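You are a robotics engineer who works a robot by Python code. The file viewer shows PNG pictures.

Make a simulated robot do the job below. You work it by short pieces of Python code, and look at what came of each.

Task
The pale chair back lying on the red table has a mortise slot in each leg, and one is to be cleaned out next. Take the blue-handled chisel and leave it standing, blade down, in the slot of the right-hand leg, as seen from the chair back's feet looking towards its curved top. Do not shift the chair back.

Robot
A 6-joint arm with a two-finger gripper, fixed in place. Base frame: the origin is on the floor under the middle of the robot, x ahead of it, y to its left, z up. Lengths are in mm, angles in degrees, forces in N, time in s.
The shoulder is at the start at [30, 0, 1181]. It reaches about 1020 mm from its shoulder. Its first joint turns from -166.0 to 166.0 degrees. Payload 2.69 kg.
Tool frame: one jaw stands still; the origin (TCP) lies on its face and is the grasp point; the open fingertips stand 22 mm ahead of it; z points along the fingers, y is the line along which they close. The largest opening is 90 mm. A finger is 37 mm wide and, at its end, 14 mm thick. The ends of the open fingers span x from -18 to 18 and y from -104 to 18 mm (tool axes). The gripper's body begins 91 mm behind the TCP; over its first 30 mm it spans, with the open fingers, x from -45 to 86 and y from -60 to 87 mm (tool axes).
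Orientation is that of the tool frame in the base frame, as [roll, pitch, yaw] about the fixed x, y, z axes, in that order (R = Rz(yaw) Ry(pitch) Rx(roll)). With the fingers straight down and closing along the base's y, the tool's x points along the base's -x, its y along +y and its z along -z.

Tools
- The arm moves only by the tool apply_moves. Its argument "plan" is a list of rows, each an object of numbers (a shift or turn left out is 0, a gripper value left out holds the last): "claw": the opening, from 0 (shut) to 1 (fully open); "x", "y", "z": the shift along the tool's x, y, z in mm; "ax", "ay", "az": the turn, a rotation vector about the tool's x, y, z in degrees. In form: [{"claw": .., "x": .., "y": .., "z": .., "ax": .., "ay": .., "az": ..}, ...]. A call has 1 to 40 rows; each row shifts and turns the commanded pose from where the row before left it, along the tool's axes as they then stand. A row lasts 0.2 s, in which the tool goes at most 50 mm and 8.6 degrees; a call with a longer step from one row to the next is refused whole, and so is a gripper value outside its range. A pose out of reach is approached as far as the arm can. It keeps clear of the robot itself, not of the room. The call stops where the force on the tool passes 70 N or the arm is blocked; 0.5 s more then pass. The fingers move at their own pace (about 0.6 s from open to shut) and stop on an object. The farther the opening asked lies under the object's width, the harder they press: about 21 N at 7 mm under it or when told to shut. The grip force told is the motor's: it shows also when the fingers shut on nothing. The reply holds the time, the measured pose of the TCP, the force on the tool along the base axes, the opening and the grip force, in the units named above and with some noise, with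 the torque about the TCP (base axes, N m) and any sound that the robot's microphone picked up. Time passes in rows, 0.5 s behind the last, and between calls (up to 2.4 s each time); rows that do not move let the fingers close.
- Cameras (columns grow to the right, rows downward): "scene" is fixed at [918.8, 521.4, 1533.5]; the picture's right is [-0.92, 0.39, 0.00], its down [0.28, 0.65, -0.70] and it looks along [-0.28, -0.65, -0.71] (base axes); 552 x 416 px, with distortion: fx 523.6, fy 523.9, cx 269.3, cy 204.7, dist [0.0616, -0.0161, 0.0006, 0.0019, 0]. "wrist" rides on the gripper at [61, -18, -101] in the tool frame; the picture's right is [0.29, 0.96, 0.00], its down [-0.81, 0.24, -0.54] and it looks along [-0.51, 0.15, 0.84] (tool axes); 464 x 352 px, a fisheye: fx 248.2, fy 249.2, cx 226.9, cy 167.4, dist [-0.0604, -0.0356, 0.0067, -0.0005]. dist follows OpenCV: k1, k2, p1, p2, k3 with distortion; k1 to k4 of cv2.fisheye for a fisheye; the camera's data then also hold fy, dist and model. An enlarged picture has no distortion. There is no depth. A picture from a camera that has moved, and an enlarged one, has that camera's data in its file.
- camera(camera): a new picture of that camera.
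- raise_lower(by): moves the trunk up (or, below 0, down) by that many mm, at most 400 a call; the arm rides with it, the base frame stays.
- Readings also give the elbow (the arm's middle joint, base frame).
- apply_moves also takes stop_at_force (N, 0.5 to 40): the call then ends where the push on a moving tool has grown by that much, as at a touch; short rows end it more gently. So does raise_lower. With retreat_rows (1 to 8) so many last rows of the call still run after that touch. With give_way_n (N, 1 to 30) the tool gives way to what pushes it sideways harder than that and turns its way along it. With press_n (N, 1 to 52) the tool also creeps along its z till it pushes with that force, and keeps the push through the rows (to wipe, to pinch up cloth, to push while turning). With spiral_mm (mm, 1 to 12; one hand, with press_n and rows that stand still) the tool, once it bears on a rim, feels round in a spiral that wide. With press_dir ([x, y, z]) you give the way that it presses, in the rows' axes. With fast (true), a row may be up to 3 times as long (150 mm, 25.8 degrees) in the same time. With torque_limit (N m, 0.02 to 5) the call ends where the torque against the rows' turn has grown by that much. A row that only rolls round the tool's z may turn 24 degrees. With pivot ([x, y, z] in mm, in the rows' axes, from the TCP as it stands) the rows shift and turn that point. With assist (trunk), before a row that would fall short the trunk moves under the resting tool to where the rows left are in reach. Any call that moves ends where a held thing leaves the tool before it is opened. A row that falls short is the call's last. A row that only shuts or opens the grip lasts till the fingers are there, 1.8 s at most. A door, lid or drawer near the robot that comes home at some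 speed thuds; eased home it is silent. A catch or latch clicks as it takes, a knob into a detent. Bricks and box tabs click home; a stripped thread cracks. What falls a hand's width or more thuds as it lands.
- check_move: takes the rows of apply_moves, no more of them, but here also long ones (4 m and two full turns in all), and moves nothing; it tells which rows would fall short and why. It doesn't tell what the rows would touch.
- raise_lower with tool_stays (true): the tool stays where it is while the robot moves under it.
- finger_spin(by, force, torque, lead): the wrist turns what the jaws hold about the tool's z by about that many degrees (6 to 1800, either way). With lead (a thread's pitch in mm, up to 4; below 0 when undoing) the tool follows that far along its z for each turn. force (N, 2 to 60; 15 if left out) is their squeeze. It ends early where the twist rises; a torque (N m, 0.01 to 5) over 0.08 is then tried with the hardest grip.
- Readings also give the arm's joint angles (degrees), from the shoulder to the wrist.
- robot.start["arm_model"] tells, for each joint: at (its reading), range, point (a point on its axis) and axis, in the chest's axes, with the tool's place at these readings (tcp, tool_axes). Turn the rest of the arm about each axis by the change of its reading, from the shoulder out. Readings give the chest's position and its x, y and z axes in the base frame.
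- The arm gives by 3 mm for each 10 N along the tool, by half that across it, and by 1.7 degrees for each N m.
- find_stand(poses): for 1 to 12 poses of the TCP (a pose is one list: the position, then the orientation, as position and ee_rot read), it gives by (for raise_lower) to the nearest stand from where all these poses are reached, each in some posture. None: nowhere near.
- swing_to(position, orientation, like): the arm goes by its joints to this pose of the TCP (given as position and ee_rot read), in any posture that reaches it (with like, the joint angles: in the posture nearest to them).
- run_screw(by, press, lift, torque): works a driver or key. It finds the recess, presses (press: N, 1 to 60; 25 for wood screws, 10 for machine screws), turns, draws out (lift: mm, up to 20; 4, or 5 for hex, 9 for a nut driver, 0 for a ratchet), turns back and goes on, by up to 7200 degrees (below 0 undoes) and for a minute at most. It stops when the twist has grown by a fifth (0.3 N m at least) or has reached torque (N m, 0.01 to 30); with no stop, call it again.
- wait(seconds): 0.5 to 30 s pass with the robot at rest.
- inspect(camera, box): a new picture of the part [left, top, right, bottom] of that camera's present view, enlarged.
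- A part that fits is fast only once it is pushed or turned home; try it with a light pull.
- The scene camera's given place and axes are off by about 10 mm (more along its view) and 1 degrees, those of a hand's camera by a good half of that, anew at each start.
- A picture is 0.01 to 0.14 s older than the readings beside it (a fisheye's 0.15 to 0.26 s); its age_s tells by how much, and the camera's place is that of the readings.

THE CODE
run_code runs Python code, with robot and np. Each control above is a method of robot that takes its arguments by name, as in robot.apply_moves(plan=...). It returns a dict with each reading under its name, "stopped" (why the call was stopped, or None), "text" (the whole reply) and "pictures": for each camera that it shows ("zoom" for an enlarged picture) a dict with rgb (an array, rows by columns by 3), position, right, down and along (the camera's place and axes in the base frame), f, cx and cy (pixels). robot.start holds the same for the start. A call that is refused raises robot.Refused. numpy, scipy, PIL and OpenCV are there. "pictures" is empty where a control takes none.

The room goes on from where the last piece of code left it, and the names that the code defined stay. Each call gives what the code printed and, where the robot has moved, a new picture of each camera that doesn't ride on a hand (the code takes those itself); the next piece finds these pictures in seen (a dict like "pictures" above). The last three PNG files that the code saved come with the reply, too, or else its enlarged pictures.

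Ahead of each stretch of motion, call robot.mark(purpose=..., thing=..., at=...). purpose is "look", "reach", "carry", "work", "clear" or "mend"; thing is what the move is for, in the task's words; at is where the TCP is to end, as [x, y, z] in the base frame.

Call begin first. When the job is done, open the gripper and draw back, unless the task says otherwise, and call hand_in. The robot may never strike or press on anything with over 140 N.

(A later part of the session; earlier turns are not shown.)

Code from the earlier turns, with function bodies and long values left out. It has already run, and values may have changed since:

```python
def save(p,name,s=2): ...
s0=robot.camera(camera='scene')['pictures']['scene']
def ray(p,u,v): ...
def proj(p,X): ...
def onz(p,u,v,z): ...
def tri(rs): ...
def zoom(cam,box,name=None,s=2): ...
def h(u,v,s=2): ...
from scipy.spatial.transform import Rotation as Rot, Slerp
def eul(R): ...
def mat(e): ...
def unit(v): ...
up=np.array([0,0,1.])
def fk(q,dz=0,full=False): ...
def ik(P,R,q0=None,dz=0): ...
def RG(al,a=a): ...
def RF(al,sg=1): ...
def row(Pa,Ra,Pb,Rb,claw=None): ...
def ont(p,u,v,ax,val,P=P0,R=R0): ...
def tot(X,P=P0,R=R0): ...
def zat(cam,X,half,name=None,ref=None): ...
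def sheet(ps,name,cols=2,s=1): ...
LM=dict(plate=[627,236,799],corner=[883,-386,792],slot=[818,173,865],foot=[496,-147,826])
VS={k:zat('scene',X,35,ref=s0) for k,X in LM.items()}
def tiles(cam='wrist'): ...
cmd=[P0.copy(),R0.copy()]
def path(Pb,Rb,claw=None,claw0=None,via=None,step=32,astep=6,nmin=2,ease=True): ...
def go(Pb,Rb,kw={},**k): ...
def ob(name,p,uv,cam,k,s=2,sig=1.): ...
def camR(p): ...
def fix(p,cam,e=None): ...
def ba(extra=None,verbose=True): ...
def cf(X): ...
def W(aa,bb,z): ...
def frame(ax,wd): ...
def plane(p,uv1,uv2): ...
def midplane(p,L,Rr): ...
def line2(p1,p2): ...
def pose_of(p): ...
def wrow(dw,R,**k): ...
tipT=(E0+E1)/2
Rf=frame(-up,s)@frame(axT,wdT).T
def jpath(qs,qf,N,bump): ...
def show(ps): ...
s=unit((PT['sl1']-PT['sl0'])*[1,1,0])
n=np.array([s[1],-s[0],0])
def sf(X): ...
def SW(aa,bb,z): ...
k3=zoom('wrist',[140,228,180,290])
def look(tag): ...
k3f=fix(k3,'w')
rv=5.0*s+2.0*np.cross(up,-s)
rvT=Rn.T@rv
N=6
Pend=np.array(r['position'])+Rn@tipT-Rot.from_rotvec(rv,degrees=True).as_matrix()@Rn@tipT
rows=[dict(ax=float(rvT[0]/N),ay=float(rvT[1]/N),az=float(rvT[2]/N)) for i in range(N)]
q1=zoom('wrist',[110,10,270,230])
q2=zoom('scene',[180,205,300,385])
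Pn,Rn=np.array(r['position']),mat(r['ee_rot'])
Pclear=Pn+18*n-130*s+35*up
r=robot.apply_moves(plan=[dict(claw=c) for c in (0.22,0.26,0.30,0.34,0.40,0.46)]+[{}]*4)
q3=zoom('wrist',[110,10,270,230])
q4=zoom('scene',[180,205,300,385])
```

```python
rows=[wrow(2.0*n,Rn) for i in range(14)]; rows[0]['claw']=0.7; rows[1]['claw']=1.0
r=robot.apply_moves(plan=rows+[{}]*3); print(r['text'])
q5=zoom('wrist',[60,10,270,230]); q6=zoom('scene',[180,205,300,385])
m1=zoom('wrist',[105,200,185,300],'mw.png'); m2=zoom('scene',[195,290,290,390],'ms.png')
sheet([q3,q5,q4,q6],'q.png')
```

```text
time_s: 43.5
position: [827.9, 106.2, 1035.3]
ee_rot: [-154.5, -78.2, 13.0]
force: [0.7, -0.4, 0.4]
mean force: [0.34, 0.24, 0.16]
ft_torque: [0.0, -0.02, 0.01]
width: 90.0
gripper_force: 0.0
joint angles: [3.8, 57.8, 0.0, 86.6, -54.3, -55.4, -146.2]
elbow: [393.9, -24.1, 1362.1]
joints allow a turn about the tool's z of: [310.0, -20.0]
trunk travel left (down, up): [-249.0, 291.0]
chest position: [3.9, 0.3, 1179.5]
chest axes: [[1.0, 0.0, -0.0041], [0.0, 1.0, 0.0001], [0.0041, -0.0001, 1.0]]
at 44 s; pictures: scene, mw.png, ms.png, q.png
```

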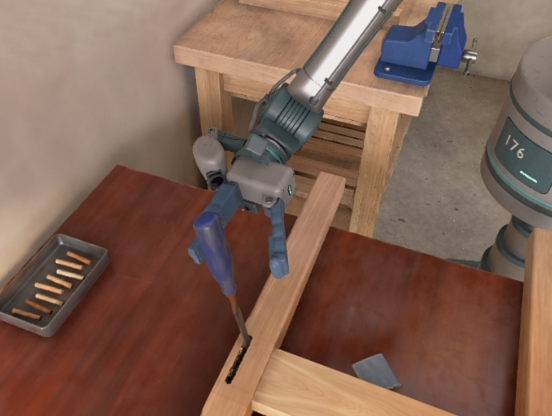

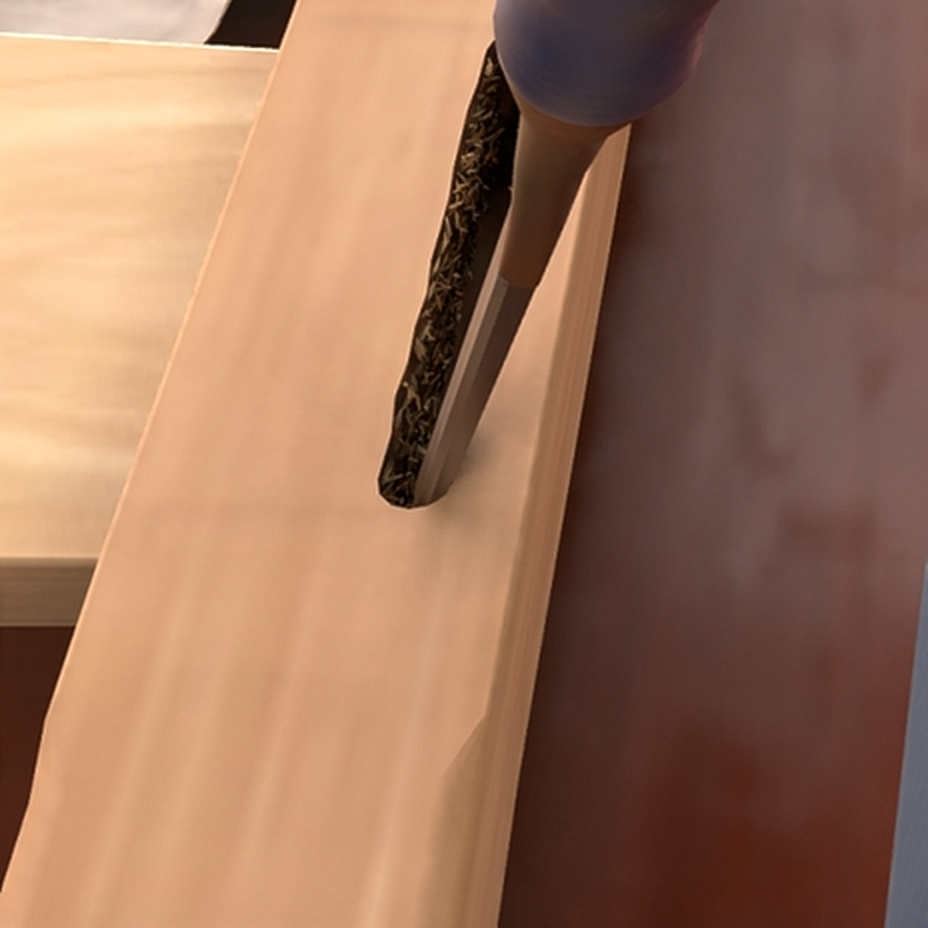

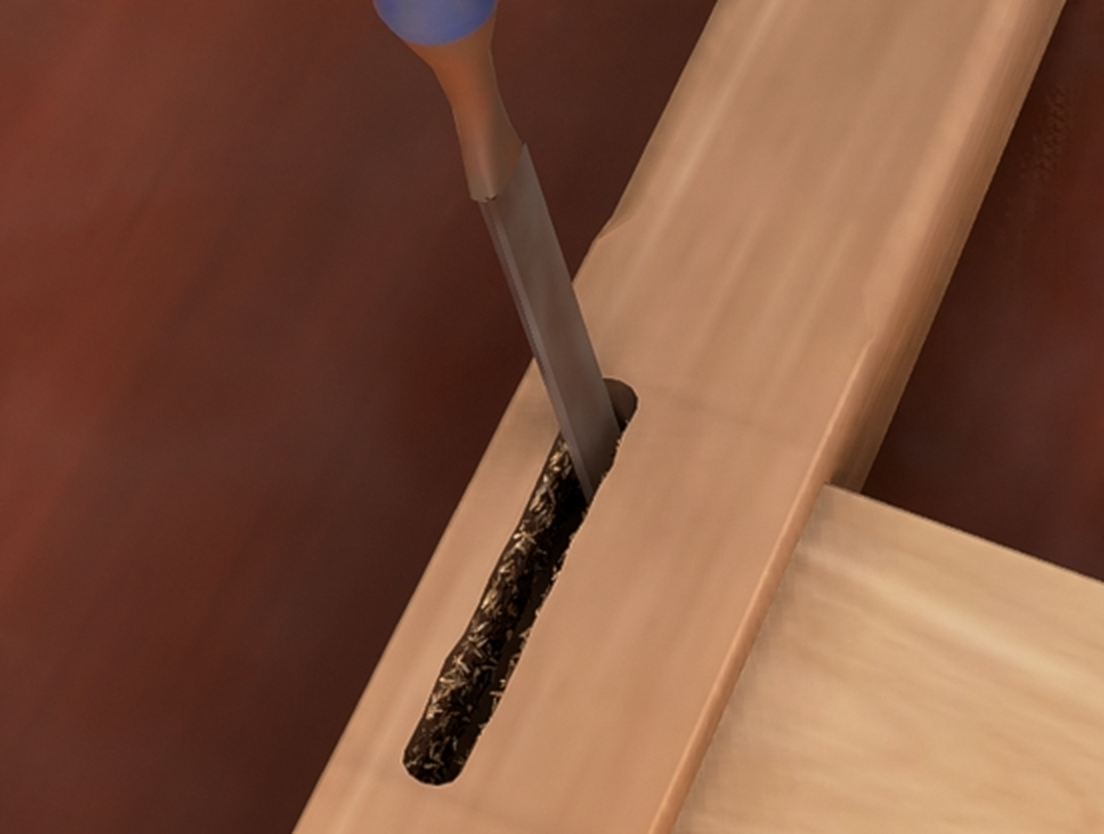

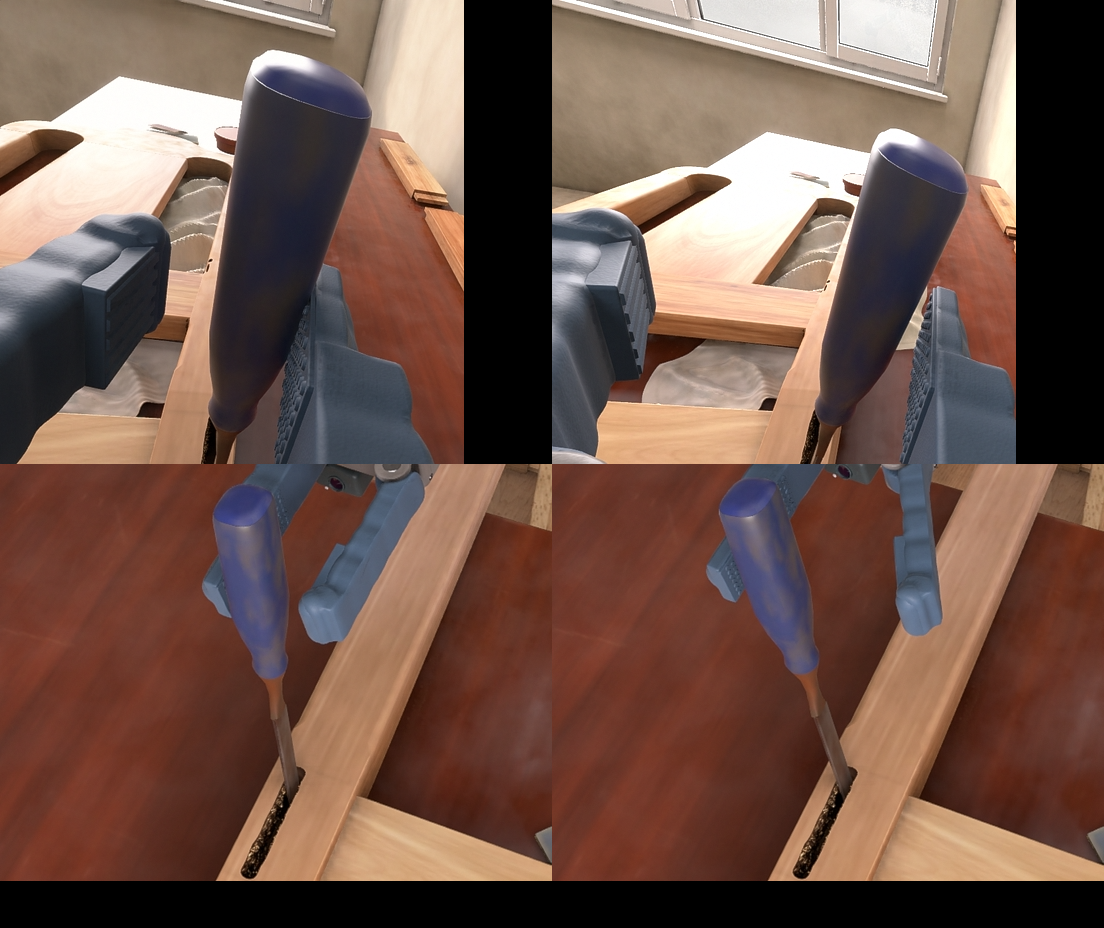

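```python
r=robot.wait(seconds=3); print(r['mean force'])
q7=zoom('wrist',[60,10,270,230]); q8=zoom('scene',[180,205,300,385])
sheet([q5,q7,q6,q8],'q.png')
B,e=tri([ray(fix(q5,'w'),921-552,161),ray(fix(q6,'s'),748-552,499-464)]); print('butt',sf(B),e)
S_,e=tri([ray(fix(m1,'w'),*h(499,277)),ray(fix(m2,'s'),*h(525,144))]); print('shoulder near/back corner',sf(S_),e)
v=sf(B)-(sf(S_)+[6,2,0]); print(np.degrees(np.arctan2(v[:2],v[2])))
```

```text
[-0.05, 0.0, -0.14]
butt [ -5.6   51.01 220.5 ] [0.1, 0.1]
shoulder near/back corner [-4.07 14.97 63.27] [0.4, 0.4]
[-2.74 12.22]
at 47 s; pictures: scene, q.png
```

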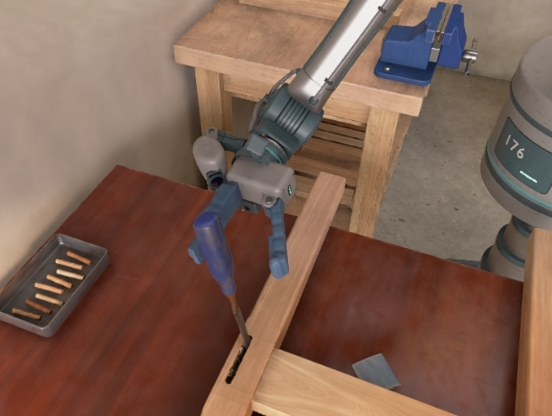

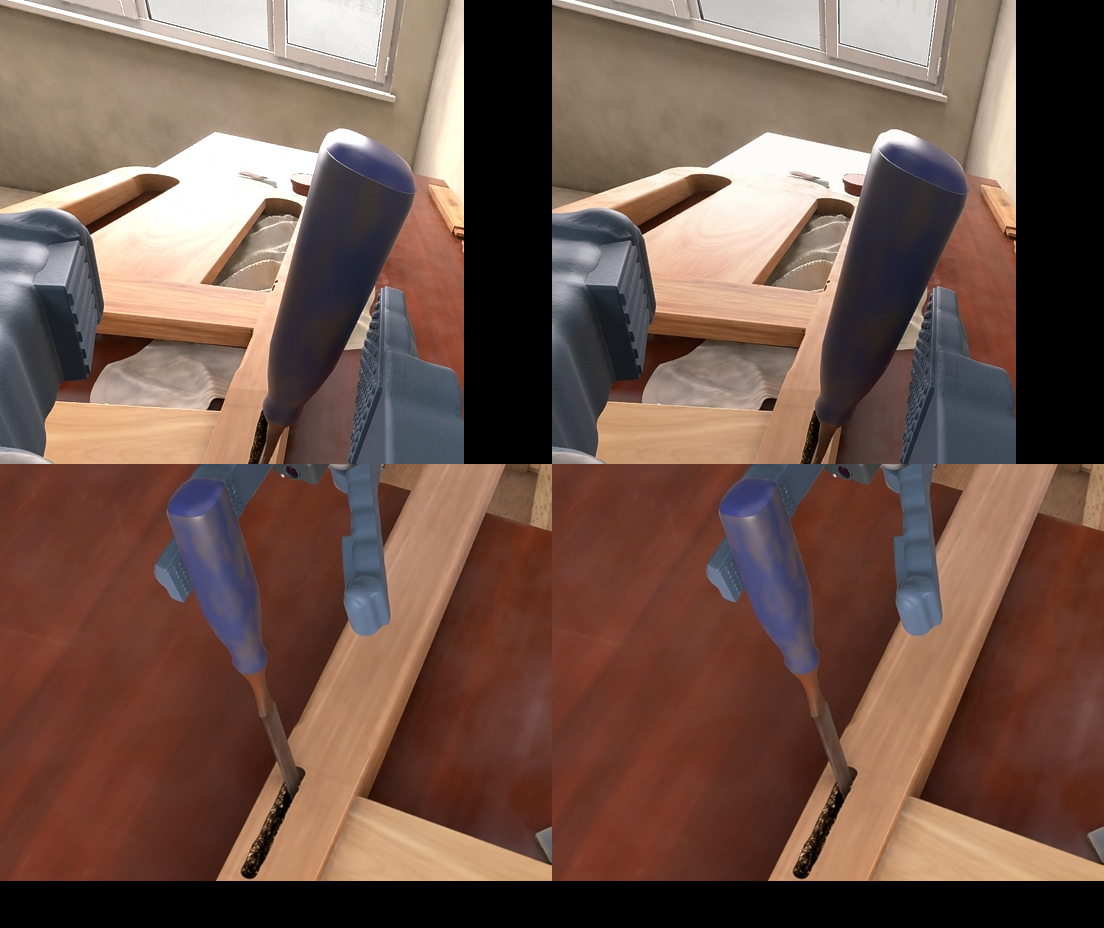

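```python
cmd[:]=[np.array(r['position']),mat(r['ee_rot'])]
Pc=cmd[0]+cmd[1]@[15,12,-150]
via=[cmd[0]+cmd[1]@[0,16,-60]]
c=robot.check_move(plan=path(Pc,cmd[1],via=via,step=24))['text']; print(c); assert c.startswith('every')
robot.mark(purpose='clear',thing='blue-handled chisel',at=Pc.tolist())
r=go(Pc,cmd[1],via=via,step=24)
r=robot.wait(seconds=2)
q9=zoom('scene',[180,205,300,385]); ft=zat('scene',LM['foot'],35,ref=s0); sl=zat('scene',LM['slot'],35,ref=s0); pl=zat('scene',LM['plate'],35,ref=s0)
sheet([q8,q9,VS['slot'],sl,VS['plate'],pl],'q.png')
save(robot.camera(camera='wrist')['pictures']['wrist'],'w9.png')
```

```text
every row is in reach
9 time_s: 48.8
position: [724.4, 4.5, 1077.1]
ee_rot: [-154.3, -78.2, 12.8]
force: [0.4, -1.0, 0.3]
ft_torque: [0.01, 0.0, 0.01]
width: 90.0
gripper_force: 0.0
joint angles: [15.6, 45.9, 0.0, 106.1, -62.5, -64.6, -149.9]
elbow: [338.3, -85.3, 1434.8]
joints allow a turn about the tool's z of: [320.0, -20.0]
trunk travel left (down, up): [-249.0, 291.0]
chest position: [4.1, -1.5, 1179.9]
chest axes: [[1.0, 0.0, -0.0034], [0.0, 1.0, 0.0007], [0.0034, -0.0007, 1.0]]
at 51 s; pictures: scene, q.png, w9.png
```

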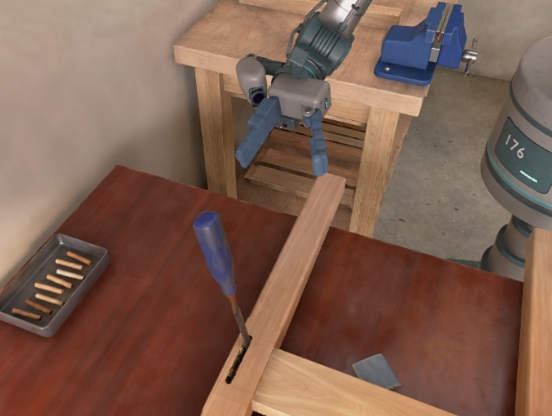

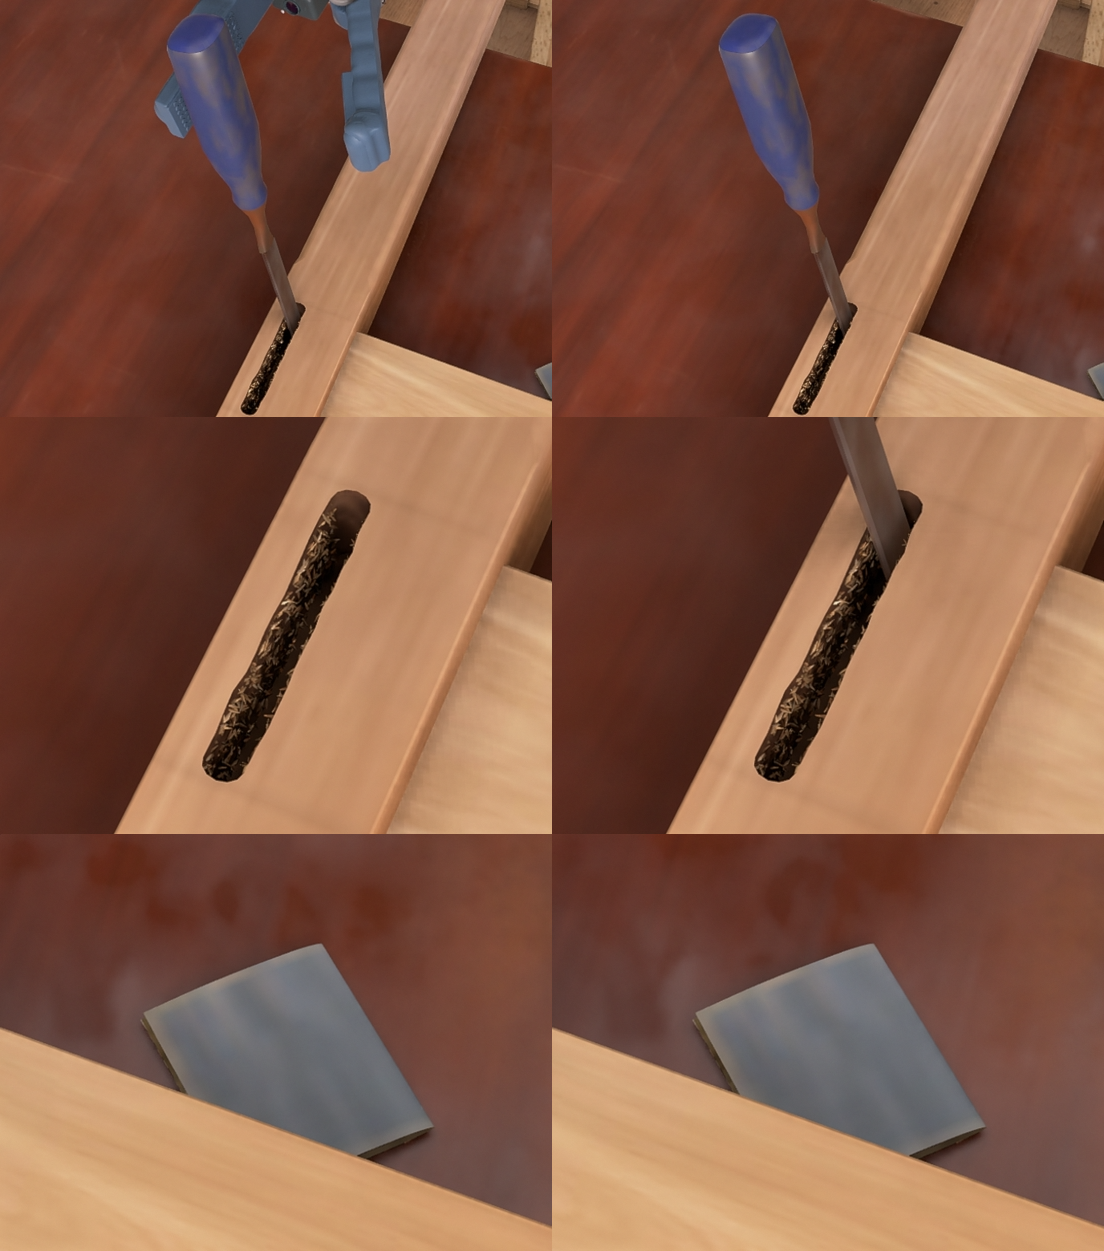

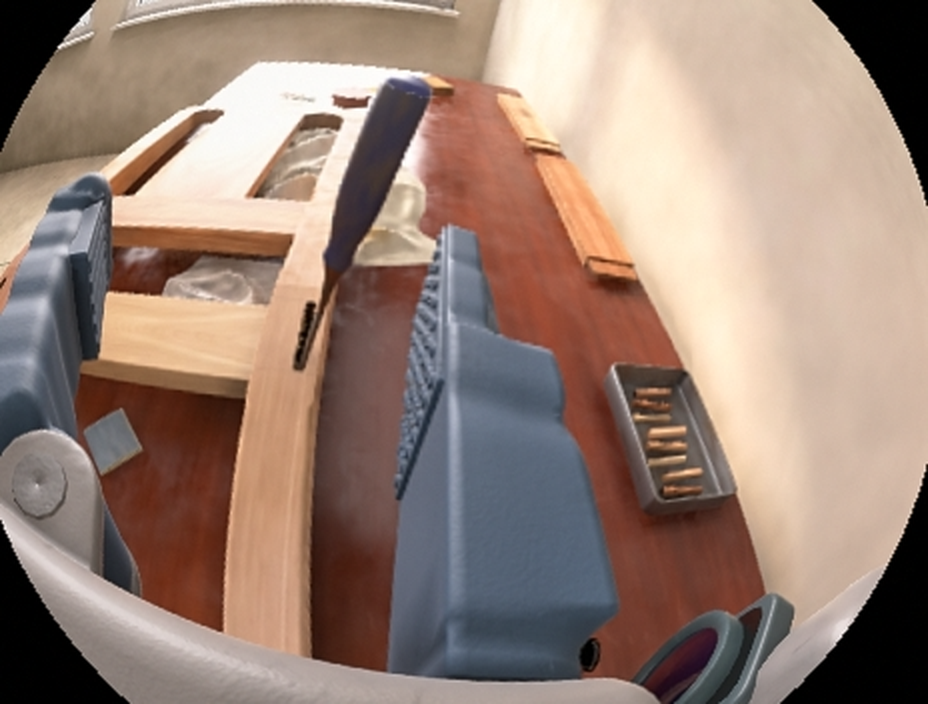

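```python
def blue(p):
    im=p['rgb'].astype(int); m=(im[...,2]>im[...,0]+25)&(im[...,2]>im[...,1]+30); m[70:]=0
    ys,xs=np.nonzero(m); return xs.mean().round(2),ys.mean().round(2),len(xs)
print(blue(q9))
for i in range(2):
    robot.wait(seconds=5); q10=zoom('scene',[180,205,300,385]); print(blue(q10))
sheet([q9,q10],'q.png')
```

```text
(np.float64(195.36), np.float64(36.93), 1651)
(np.float64(195.5), np.float64(36.97), 1653)
(np.float64(195.46), np.float64(37.02), 1662)
at 61 s; pictures: scene, q.png
```

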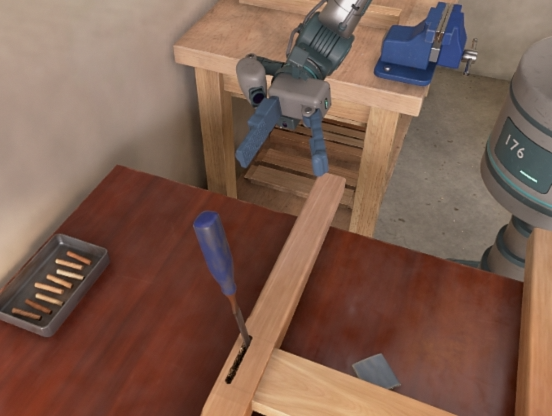

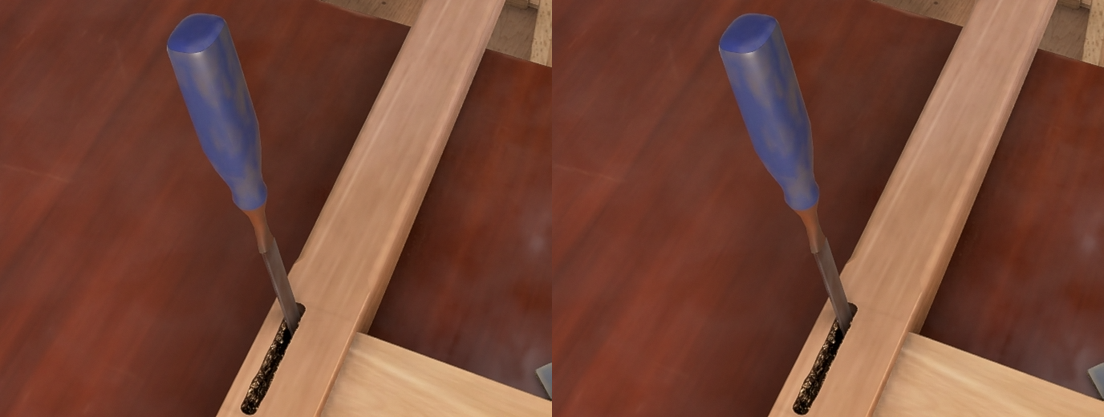

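Request:
hand_in()

```text
Handed in.
```

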